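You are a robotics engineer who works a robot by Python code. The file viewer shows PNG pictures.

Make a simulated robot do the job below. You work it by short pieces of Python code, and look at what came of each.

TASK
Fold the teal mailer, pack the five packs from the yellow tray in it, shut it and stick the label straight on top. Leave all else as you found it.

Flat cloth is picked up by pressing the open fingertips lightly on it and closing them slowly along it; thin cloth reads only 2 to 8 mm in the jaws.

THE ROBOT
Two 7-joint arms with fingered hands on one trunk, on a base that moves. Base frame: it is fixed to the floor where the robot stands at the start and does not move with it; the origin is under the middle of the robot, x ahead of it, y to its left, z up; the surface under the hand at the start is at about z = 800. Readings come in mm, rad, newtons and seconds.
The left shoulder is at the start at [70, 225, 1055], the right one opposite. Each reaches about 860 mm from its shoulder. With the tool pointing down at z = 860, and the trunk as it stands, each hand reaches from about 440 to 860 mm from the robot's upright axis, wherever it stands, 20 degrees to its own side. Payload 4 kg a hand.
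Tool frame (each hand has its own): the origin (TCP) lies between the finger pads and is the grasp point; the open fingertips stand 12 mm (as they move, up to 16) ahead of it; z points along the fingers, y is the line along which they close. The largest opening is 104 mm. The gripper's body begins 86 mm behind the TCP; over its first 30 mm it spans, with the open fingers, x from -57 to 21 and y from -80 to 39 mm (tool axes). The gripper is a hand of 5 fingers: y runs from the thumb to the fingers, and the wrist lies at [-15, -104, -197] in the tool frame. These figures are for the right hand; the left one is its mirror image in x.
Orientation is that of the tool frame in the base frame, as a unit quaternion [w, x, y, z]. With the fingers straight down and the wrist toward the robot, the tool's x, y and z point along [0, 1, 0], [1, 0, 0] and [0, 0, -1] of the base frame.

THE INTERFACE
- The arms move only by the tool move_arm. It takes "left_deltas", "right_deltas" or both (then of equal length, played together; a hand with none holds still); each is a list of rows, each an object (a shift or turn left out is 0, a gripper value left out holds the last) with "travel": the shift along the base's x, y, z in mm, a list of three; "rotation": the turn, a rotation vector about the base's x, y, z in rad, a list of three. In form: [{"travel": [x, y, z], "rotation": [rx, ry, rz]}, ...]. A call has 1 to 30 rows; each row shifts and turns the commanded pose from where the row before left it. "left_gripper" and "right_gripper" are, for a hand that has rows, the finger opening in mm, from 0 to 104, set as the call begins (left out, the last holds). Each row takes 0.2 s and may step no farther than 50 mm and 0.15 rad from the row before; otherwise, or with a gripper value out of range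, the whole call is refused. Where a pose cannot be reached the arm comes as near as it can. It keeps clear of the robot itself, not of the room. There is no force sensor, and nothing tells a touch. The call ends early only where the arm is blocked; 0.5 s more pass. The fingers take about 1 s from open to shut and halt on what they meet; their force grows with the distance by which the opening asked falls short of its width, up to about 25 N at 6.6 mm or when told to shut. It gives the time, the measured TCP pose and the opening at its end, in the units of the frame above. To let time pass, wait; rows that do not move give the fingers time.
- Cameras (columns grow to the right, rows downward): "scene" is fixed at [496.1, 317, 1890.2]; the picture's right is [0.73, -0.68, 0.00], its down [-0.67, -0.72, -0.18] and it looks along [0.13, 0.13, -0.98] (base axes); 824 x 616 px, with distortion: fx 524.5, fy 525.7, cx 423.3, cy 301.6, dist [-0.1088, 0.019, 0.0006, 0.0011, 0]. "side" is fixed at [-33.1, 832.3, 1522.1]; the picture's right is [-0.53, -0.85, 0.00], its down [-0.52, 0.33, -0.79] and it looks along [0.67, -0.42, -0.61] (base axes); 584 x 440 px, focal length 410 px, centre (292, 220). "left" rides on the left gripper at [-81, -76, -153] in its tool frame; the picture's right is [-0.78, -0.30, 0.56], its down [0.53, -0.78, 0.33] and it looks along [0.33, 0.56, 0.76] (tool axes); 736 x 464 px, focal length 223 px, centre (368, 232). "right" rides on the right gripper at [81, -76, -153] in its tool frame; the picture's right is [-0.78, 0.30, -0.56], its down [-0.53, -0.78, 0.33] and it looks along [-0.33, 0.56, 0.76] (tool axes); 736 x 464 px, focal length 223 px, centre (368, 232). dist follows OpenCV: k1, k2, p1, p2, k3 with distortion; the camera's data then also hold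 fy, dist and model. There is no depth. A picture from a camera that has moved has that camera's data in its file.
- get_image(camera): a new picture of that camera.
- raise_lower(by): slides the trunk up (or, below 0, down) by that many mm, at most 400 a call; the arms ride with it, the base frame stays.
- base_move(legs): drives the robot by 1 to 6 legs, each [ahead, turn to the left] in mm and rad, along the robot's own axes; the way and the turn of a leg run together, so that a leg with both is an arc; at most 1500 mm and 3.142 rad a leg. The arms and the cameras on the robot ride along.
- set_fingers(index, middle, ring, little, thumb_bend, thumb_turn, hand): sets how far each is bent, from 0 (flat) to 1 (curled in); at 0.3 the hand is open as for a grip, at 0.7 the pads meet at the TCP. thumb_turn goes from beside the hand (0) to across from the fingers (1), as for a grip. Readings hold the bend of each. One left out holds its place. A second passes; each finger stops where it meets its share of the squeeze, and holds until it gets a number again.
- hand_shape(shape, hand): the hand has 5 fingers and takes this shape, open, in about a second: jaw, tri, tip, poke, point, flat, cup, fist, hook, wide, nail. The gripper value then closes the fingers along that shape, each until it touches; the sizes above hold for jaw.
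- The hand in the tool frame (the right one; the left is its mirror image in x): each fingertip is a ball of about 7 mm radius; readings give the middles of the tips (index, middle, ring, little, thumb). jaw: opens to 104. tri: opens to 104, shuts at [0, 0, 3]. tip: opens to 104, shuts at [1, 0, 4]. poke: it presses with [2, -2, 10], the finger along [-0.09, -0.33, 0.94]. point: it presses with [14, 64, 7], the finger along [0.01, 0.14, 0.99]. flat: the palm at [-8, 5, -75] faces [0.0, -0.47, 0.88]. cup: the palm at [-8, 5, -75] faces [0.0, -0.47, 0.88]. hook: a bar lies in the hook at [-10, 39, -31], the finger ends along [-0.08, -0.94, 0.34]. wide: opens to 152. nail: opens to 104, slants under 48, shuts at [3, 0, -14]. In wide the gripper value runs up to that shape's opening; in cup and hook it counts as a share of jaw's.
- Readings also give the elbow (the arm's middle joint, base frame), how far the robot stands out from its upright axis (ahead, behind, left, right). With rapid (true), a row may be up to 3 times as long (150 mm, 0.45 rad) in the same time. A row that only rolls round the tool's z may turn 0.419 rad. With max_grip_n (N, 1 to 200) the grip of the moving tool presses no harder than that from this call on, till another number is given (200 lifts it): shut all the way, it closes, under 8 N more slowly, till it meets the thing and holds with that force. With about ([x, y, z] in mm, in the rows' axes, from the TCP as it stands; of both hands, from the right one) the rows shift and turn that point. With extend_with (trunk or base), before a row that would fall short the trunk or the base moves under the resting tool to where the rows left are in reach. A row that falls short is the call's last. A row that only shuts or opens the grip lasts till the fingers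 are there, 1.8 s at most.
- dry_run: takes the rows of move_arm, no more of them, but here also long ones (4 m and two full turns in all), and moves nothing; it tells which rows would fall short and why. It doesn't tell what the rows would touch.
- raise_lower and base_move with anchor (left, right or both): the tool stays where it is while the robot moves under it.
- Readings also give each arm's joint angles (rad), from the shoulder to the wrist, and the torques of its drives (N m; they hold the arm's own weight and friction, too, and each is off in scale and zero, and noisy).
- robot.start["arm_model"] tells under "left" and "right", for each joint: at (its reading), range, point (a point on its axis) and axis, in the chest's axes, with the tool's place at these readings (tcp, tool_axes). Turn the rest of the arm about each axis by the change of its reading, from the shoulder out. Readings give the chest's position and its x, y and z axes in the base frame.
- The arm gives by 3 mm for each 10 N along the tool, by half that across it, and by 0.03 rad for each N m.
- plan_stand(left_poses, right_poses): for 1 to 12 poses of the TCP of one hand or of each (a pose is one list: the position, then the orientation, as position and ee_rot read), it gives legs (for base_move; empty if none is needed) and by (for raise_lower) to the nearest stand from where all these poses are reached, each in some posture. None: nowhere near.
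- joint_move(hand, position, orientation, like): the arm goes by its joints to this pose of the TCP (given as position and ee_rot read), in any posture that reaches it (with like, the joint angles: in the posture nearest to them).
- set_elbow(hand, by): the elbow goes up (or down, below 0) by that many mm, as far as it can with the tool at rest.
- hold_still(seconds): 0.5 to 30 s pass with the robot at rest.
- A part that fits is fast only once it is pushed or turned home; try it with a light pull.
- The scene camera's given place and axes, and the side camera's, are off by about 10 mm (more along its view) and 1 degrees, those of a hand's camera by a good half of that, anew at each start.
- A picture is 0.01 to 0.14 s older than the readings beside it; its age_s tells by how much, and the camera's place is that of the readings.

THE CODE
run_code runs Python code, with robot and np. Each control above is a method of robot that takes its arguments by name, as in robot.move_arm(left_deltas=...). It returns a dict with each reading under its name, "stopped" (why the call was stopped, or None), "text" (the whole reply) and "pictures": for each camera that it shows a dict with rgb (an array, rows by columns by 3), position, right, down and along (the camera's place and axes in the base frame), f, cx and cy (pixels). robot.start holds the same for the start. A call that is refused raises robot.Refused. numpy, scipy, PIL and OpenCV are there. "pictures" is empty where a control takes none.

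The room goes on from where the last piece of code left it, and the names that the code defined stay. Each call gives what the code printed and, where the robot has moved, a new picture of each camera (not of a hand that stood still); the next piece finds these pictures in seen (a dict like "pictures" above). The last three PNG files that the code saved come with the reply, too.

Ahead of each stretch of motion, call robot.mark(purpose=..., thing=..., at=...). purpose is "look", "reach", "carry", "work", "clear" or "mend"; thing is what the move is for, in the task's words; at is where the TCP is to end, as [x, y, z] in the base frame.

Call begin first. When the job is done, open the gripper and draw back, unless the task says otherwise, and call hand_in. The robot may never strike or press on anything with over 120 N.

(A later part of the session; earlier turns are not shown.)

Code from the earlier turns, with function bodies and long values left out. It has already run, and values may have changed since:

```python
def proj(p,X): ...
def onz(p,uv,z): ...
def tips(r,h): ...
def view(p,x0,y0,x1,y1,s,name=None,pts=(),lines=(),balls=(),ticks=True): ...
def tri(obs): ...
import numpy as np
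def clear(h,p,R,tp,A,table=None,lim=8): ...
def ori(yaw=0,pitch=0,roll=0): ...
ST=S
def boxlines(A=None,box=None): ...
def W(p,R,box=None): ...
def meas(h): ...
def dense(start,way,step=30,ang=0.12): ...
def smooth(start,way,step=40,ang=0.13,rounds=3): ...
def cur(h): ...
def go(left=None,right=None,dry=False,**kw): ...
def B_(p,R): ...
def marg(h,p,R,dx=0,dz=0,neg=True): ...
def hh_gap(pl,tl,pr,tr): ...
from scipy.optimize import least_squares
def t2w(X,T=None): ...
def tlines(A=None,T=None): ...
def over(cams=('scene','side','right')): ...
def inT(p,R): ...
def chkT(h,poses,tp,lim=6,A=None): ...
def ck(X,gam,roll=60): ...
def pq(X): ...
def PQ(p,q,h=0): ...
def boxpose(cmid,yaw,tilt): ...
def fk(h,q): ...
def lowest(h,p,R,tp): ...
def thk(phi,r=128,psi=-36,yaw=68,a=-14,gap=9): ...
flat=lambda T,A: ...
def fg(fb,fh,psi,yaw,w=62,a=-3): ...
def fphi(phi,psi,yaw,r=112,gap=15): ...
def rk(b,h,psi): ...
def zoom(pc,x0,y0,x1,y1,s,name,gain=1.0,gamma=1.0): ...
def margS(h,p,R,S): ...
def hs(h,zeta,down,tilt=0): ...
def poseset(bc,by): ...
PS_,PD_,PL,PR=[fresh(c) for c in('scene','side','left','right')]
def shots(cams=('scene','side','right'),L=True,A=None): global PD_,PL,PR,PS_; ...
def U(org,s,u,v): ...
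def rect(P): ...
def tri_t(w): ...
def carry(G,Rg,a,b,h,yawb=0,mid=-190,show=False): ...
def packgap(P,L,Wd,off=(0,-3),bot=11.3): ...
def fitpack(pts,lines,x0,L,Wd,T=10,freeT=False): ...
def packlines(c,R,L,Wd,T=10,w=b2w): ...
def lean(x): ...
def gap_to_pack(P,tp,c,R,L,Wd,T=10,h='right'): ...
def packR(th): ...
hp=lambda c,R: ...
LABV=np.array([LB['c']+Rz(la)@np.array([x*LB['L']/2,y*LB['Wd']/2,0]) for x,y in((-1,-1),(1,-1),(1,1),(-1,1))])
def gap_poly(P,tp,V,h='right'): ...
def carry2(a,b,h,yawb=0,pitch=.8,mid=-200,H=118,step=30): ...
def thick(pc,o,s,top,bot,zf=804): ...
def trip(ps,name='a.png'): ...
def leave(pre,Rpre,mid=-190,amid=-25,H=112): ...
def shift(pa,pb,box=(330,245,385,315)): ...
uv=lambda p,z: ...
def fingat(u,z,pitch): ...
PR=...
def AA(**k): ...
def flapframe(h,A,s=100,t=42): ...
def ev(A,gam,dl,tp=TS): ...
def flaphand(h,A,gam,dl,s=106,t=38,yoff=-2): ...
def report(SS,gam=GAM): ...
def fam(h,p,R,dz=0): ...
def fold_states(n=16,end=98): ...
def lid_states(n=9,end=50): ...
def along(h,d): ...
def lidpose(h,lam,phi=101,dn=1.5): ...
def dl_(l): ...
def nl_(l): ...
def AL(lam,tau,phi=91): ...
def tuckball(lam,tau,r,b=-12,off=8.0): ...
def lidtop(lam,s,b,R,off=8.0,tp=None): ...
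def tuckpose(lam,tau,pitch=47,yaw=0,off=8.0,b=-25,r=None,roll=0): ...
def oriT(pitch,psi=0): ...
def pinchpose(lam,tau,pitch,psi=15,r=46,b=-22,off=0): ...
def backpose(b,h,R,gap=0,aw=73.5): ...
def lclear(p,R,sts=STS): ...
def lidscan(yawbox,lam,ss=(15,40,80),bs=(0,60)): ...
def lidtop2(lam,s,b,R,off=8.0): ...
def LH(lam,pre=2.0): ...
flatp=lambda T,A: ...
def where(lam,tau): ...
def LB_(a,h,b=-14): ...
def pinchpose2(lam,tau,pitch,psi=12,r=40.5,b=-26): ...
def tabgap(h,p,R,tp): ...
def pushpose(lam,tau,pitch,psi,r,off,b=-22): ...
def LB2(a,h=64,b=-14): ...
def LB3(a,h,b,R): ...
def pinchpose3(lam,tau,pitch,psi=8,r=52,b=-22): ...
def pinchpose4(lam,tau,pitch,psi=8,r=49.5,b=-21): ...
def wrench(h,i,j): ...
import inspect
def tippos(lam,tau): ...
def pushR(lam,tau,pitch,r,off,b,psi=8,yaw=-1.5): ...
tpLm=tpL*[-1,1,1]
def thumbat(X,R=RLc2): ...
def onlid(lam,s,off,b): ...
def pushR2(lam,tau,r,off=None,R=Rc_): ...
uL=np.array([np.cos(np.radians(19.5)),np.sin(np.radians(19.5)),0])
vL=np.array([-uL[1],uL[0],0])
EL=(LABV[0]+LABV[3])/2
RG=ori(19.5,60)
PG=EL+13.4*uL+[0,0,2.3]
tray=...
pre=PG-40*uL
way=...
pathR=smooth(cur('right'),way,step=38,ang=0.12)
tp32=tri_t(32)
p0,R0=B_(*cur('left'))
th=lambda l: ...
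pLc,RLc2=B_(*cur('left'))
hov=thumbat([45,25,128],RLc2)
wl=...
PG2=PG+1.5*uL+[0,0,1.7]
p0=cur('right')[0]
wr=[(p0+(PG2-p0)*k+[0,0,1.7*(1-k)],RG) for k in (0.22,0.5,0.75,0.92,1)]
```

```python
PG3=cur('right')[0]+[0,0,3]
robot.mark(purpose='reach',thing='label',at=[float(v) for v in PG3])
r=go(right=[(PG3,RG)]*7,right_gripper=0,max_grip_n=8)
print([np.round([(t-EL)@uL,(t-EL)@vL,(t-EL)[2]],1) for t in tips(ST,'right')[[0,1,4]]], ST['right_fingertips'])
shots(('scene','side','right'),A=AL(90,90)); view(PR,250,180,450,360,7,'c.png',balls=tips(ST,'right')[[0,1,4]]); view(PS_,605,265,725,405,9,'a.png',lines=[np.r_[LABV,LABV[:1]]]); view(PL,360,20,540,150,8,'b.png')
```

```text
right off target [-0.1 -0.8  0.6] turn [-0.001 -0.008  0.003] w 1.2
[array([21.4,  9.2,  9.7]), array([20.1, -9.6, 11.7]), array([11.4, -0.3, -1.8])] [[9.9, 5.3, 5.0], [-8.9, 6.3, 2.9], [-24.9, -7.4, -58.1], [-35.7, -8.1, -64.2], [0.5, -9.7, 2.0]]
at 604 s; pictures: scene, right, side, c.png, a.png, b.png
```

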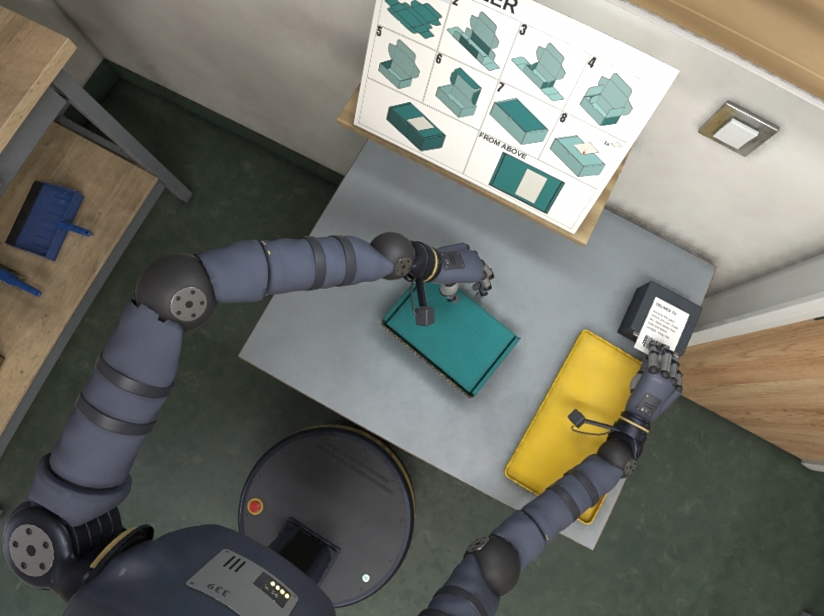

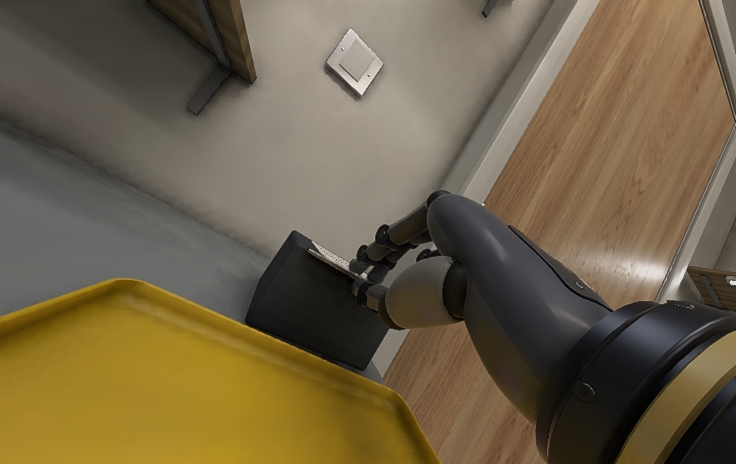

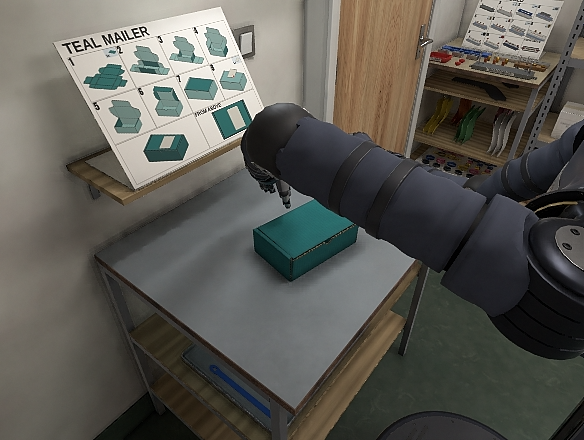

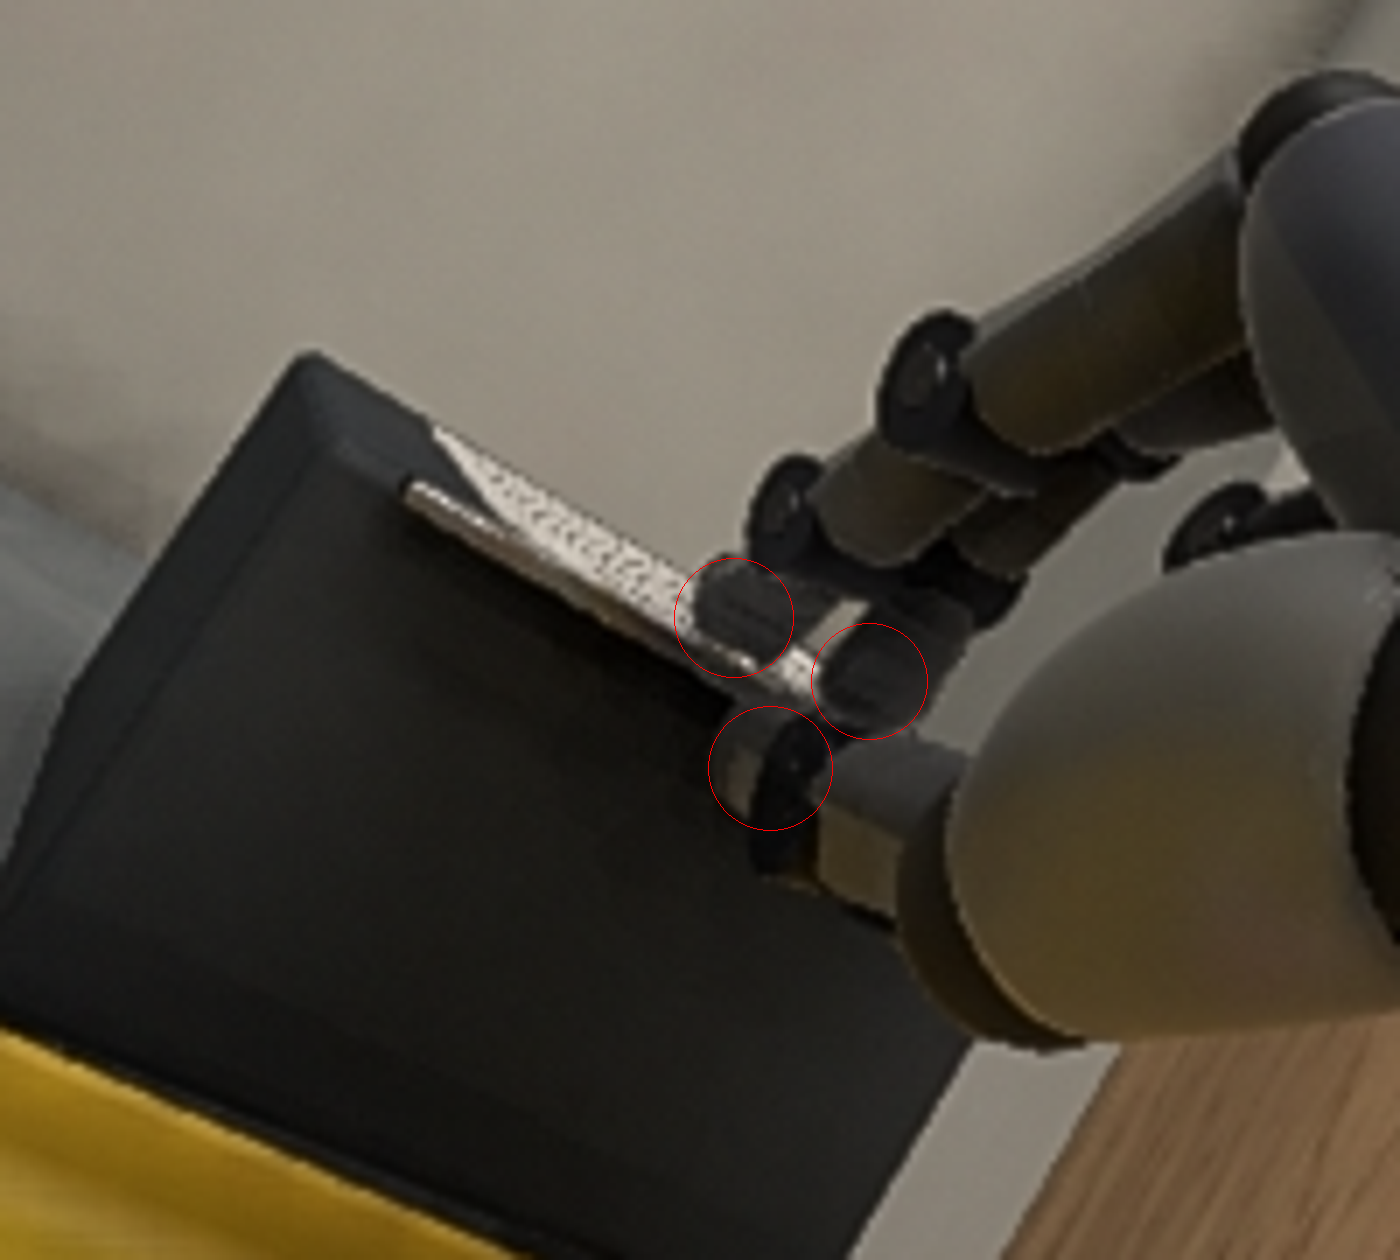

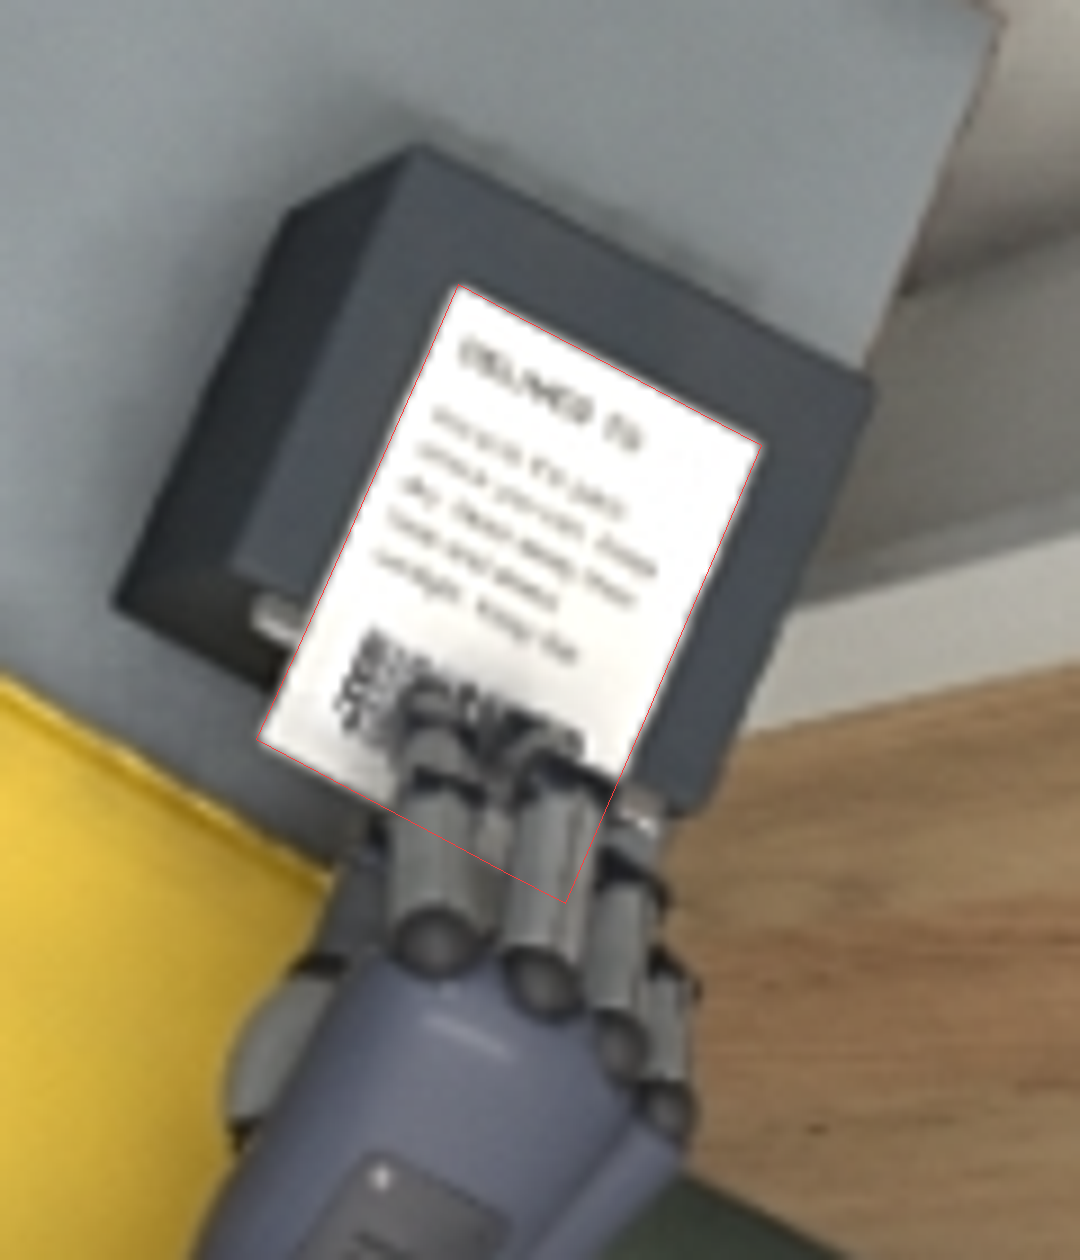

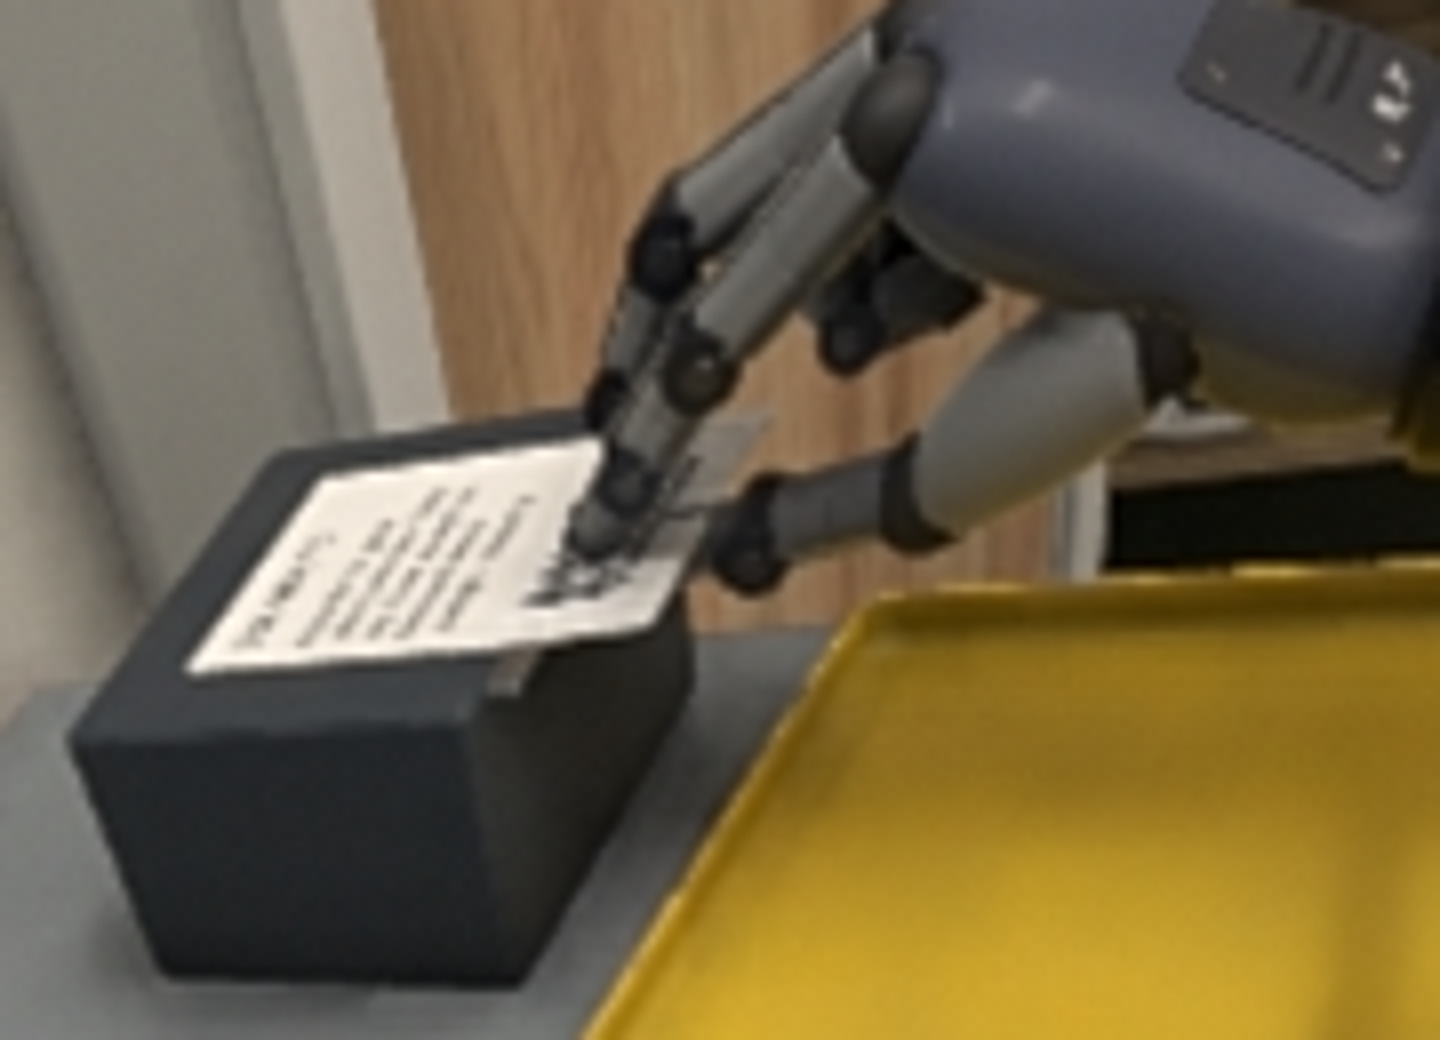

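```python
p0=cur('right')[0]
wr=[(p0+uL*f+[0,0,z],RG) for f,z in [(0.3,5),(1,12),(2.5,21),(5,31),(8,42),(10,54),(9,66),(5,77),(0,85)]]
print(go(right=wr,dry=True))
robot.mark(purpose='carry',thing='label',at=[float(v) for v in wr[-1][0]])
r=go(right=wr)
print(ST['right_fingertips'])
shots(('scene','side','right'),A=AL(90,90)); view(PR,200,150,450,360,6,'c.png'); view(PS_,605,265,745,425,8,'a.png',lines=[np.r_[LABV,LABV[:1]]]); view(PL,340,0,540,150,7,'b.png')
```

```text
every row is in reach
right fingertips at the last pose, as now bent (base frame): [[906.0, 90.0, 964.0], [911.0, 72.0, 966.0], [861.0, 37.0, 985.0], [859.0, 25.0, 988.0], [901.0, 78.0, 953.0]]
None
right off target [-0.3 -1.1 -1.2] turn [-0.004 -0.005  0.   ] w 0.1
[[8.1, 3.0, 4.6], [-8.7, 4.0, 2.9], [-25.0, -4.0, -66.6], [-36.0, -6.5, -69.9], [0.3, -7.4, 2.2]]
at 606 s; pictures: scene, right, side, c.png, a.png, b.png
```

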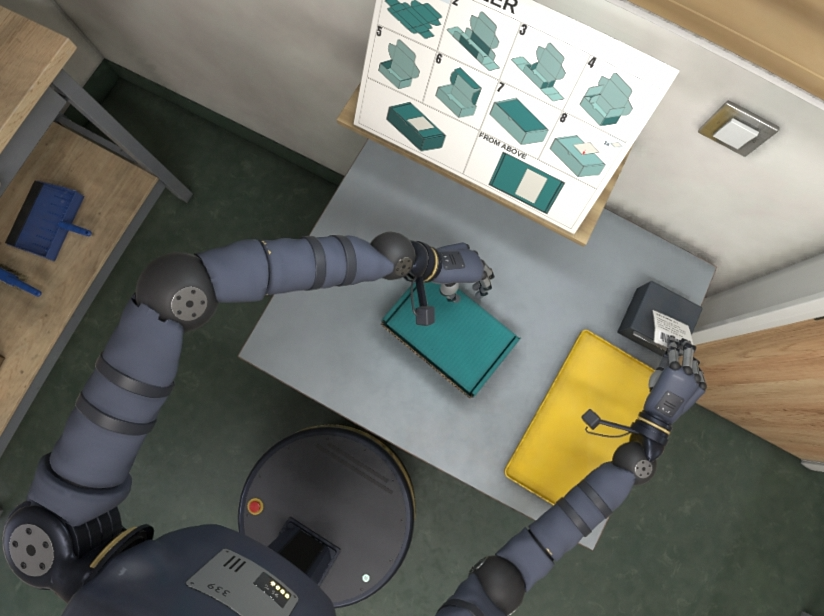

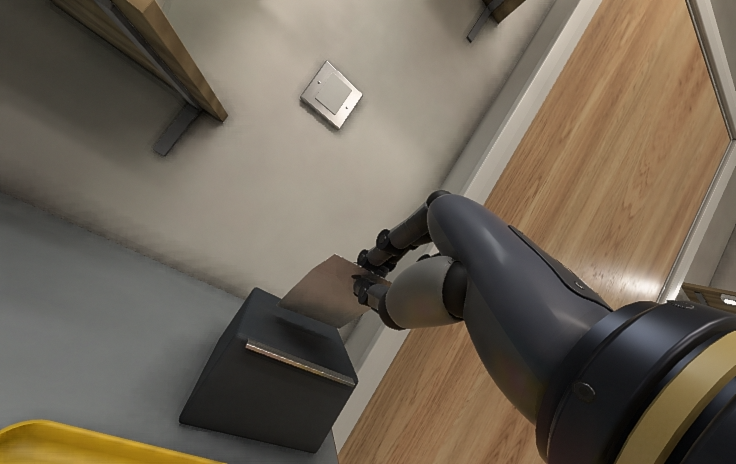

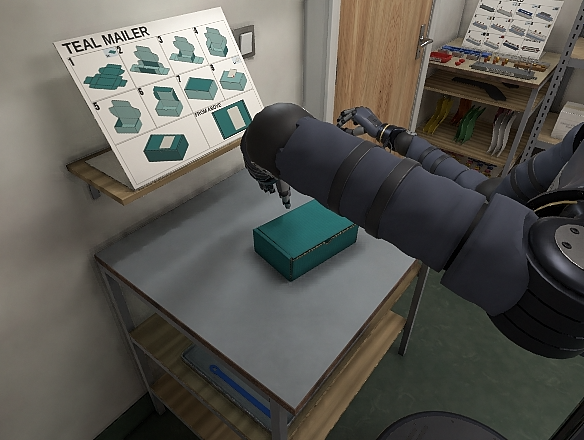

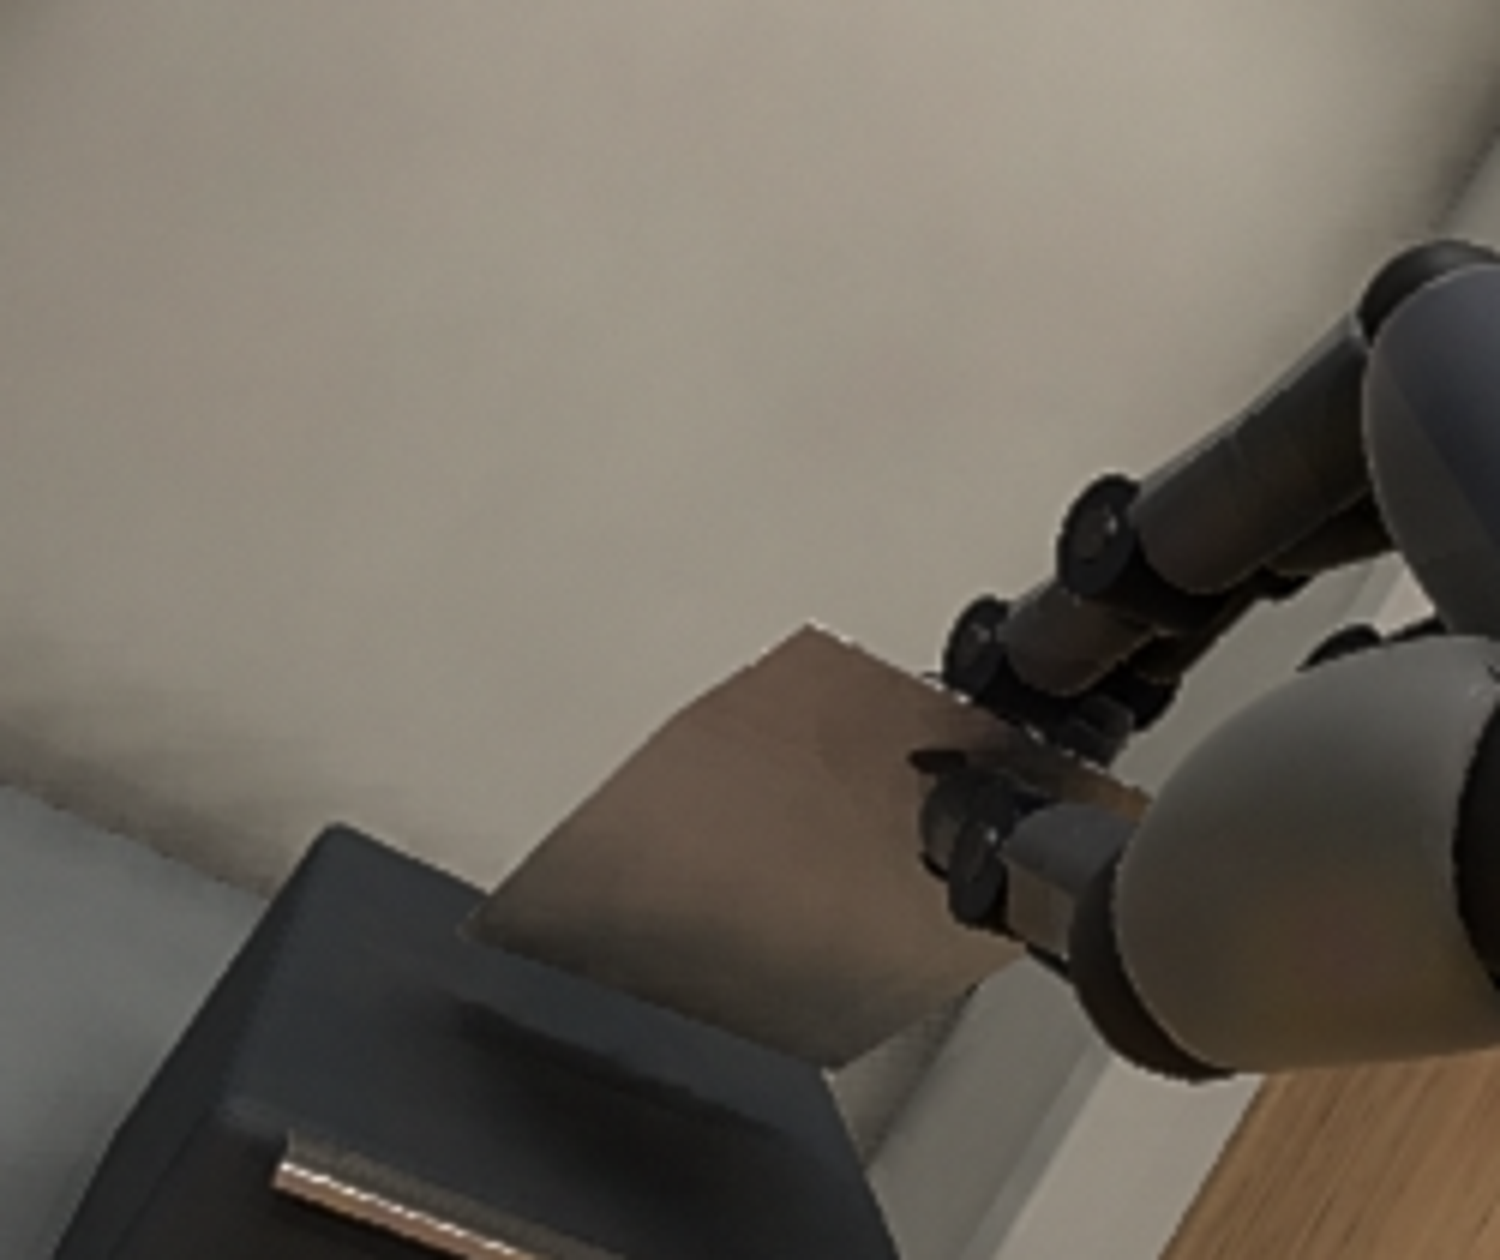

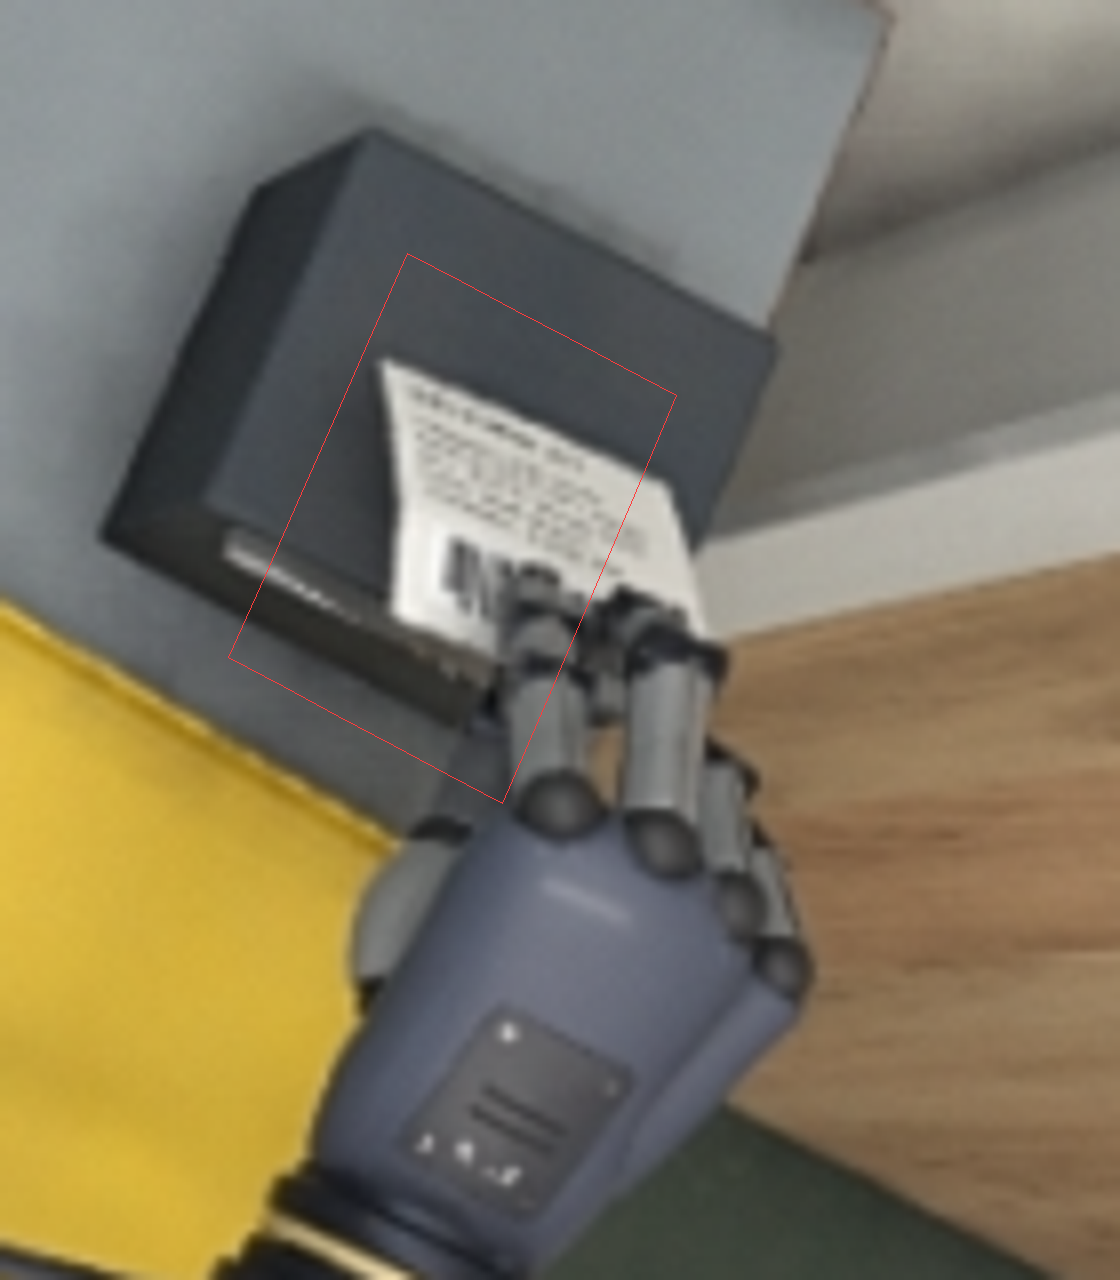

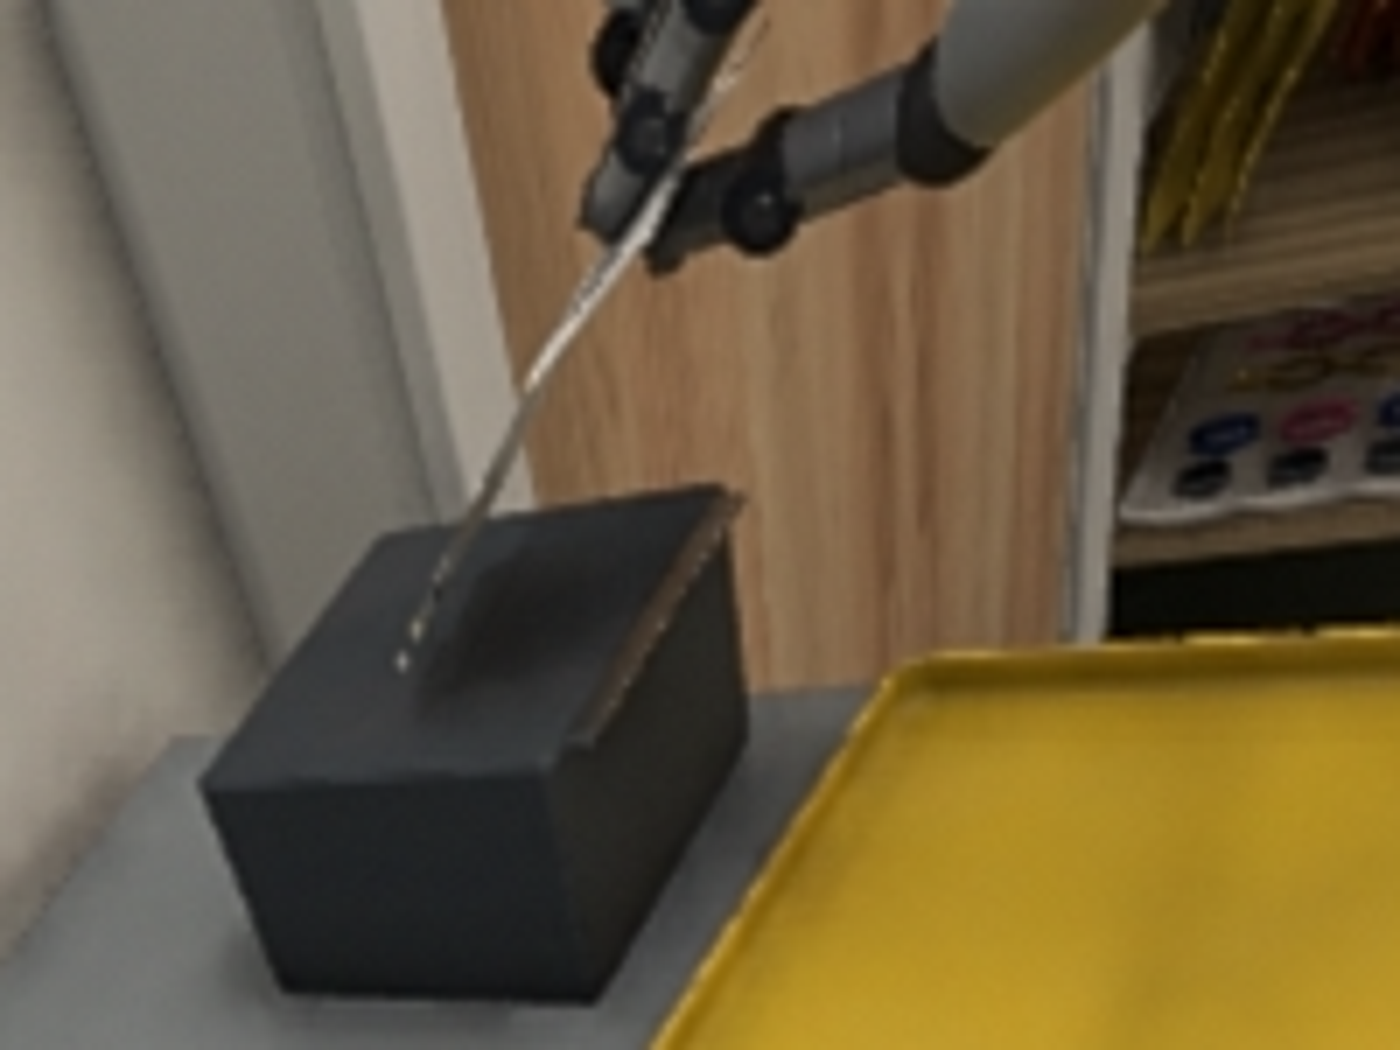

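```python
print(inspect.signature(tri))
def px(org,s,u,v): return np.array(org)+(np.array([u,v])+.5)/s-.5
def tri3(obs):
    f=lambda X: np.concatenate([np.ravel(proj(pc,X))-uv for pc,uv in obs])
    s=least_squares(f,cur('right')[0]+[30,10,-30]); return s.x,np.hypot(*s.fun.reshape(-1,2).T)
S_=lambda u,v:(PS_,px((605,265),8,u,v)); R__=lambda u,v:(PR,px((200,150),6,u,v)); L__=lambda u,v:(PL,px((340,0),7,u,v))
pm,Rm=meas('right')
LP={}
for n,o in dict(fl=[S_(382,360),R__(460,935),L__(402,668)],fl2=[S_(382,360),R__(460,935)],fr=[S_(667,487),R__(836,1070)],nl=[S_(393,613),R__(810,623)]).items():
    X,e=tri3(o); LP[n]=X; d=X-pm; print(n,X.round(1),'rel u,v,z',np.round([d@uL,d@vL,d[2]],1),e.round(1))
d=LP['fr']-LP['fl2']; print(np.linalg.norm(d),np.degrees(np.arctan2(d[1],d[0]))+90)
view(PL,0,0,230,220,6,'a.png'); view(PS_,470,110,630,240,9,'b.png')
```

```text
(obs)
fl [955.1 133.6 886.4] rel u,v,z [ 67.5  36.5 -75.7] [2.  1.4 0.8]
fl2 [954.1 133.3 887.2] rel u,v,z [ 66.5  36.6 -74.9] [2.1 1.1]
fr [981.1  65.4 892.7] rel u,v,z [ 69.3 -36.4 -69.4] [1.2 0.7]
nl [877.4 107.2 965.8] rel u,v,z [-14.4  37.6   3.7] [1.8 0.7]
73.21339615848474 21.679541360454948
at 606 s; pictures: a.png, b.png
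```

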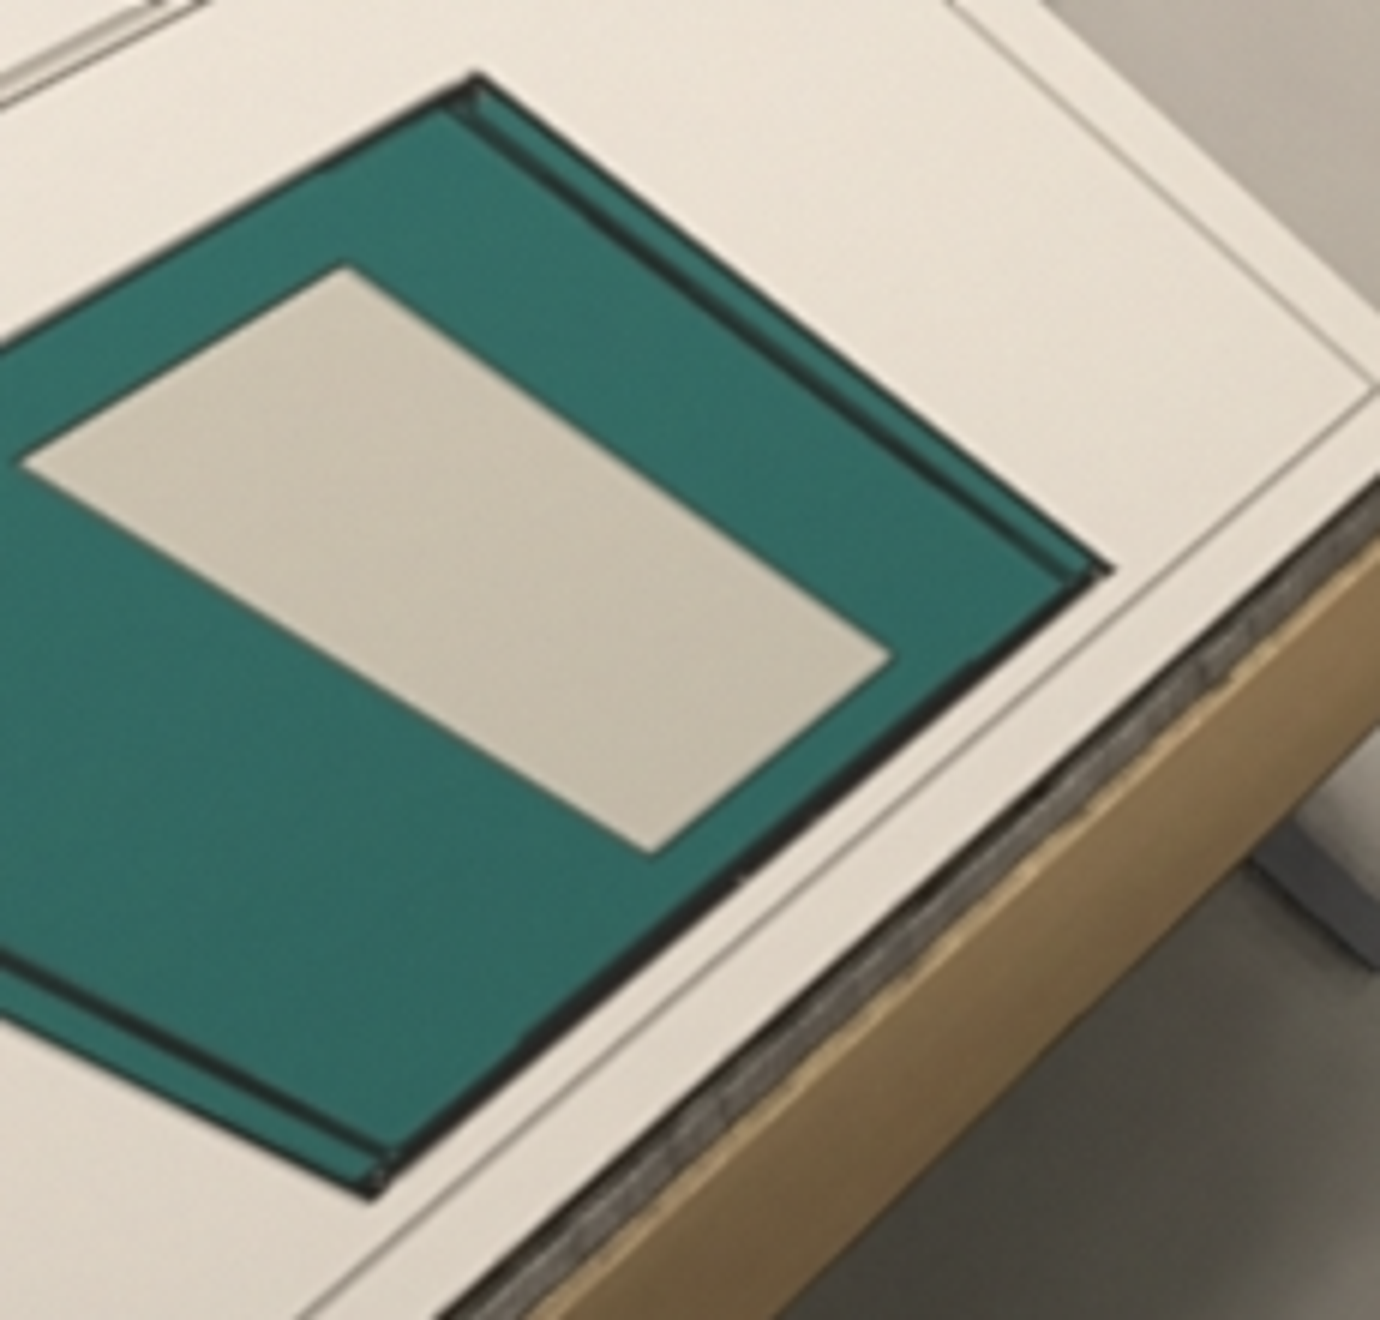

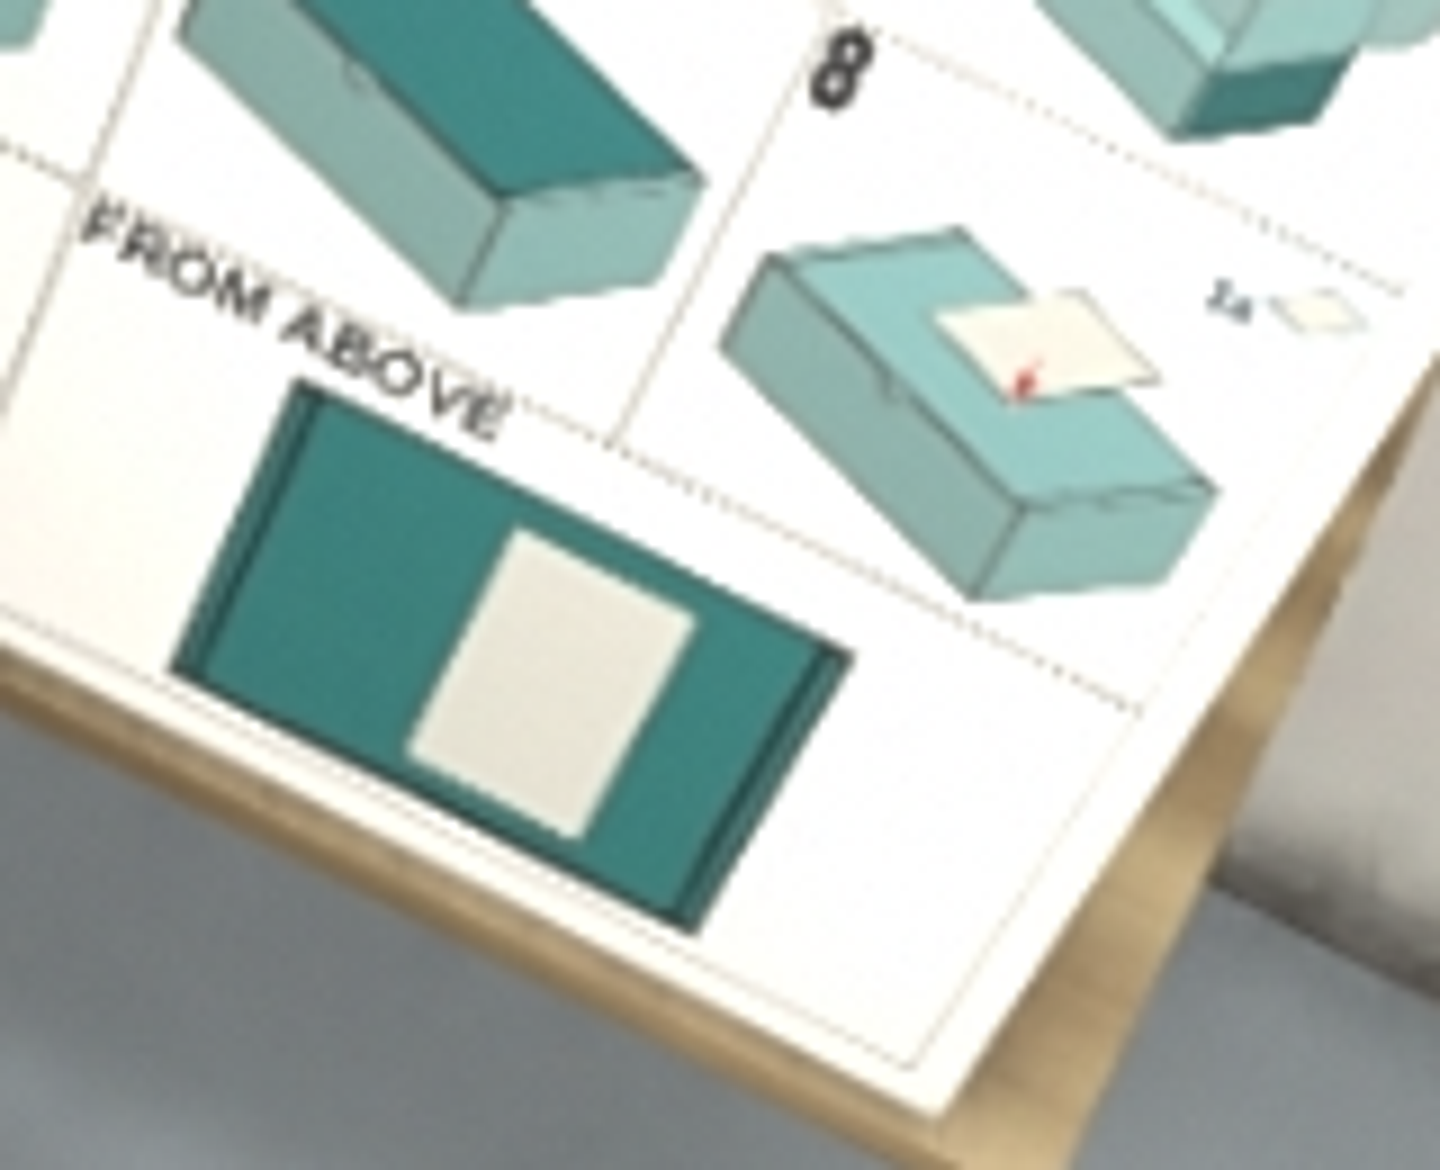

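```python
import cv2
src=np.float32([[300,380],[855,655],[697,935],[170,670]]); dst=np.float32([[73.5,113.5],[73.5,-113.5],[-73.5,-113.5],[-73.5,113.5]])
Hh=cv2.getPerspectiveTransform(src,dst); q=cv2.perspectiveTransform(np.float32([[[520,528],[697,620],[582,843],[405,752]]]),Hh)[0]; print(q.round(1),q.mean(0))
view(PS_,360,250,540,420,8,'a.png'); view(PD_,240,180,380,290,9,'b.png'); view(PL,300,190,650,464,4,'c.png')
```

```text
[[ 58.1  16.5]
 [ 56.4 -56.8]
 [-58.9 -58.2]
 [-57.9  17.9]] [ -0.56664085 -20.167406  ]
at 606 s; pictures: a.png, b.png, c.png
```

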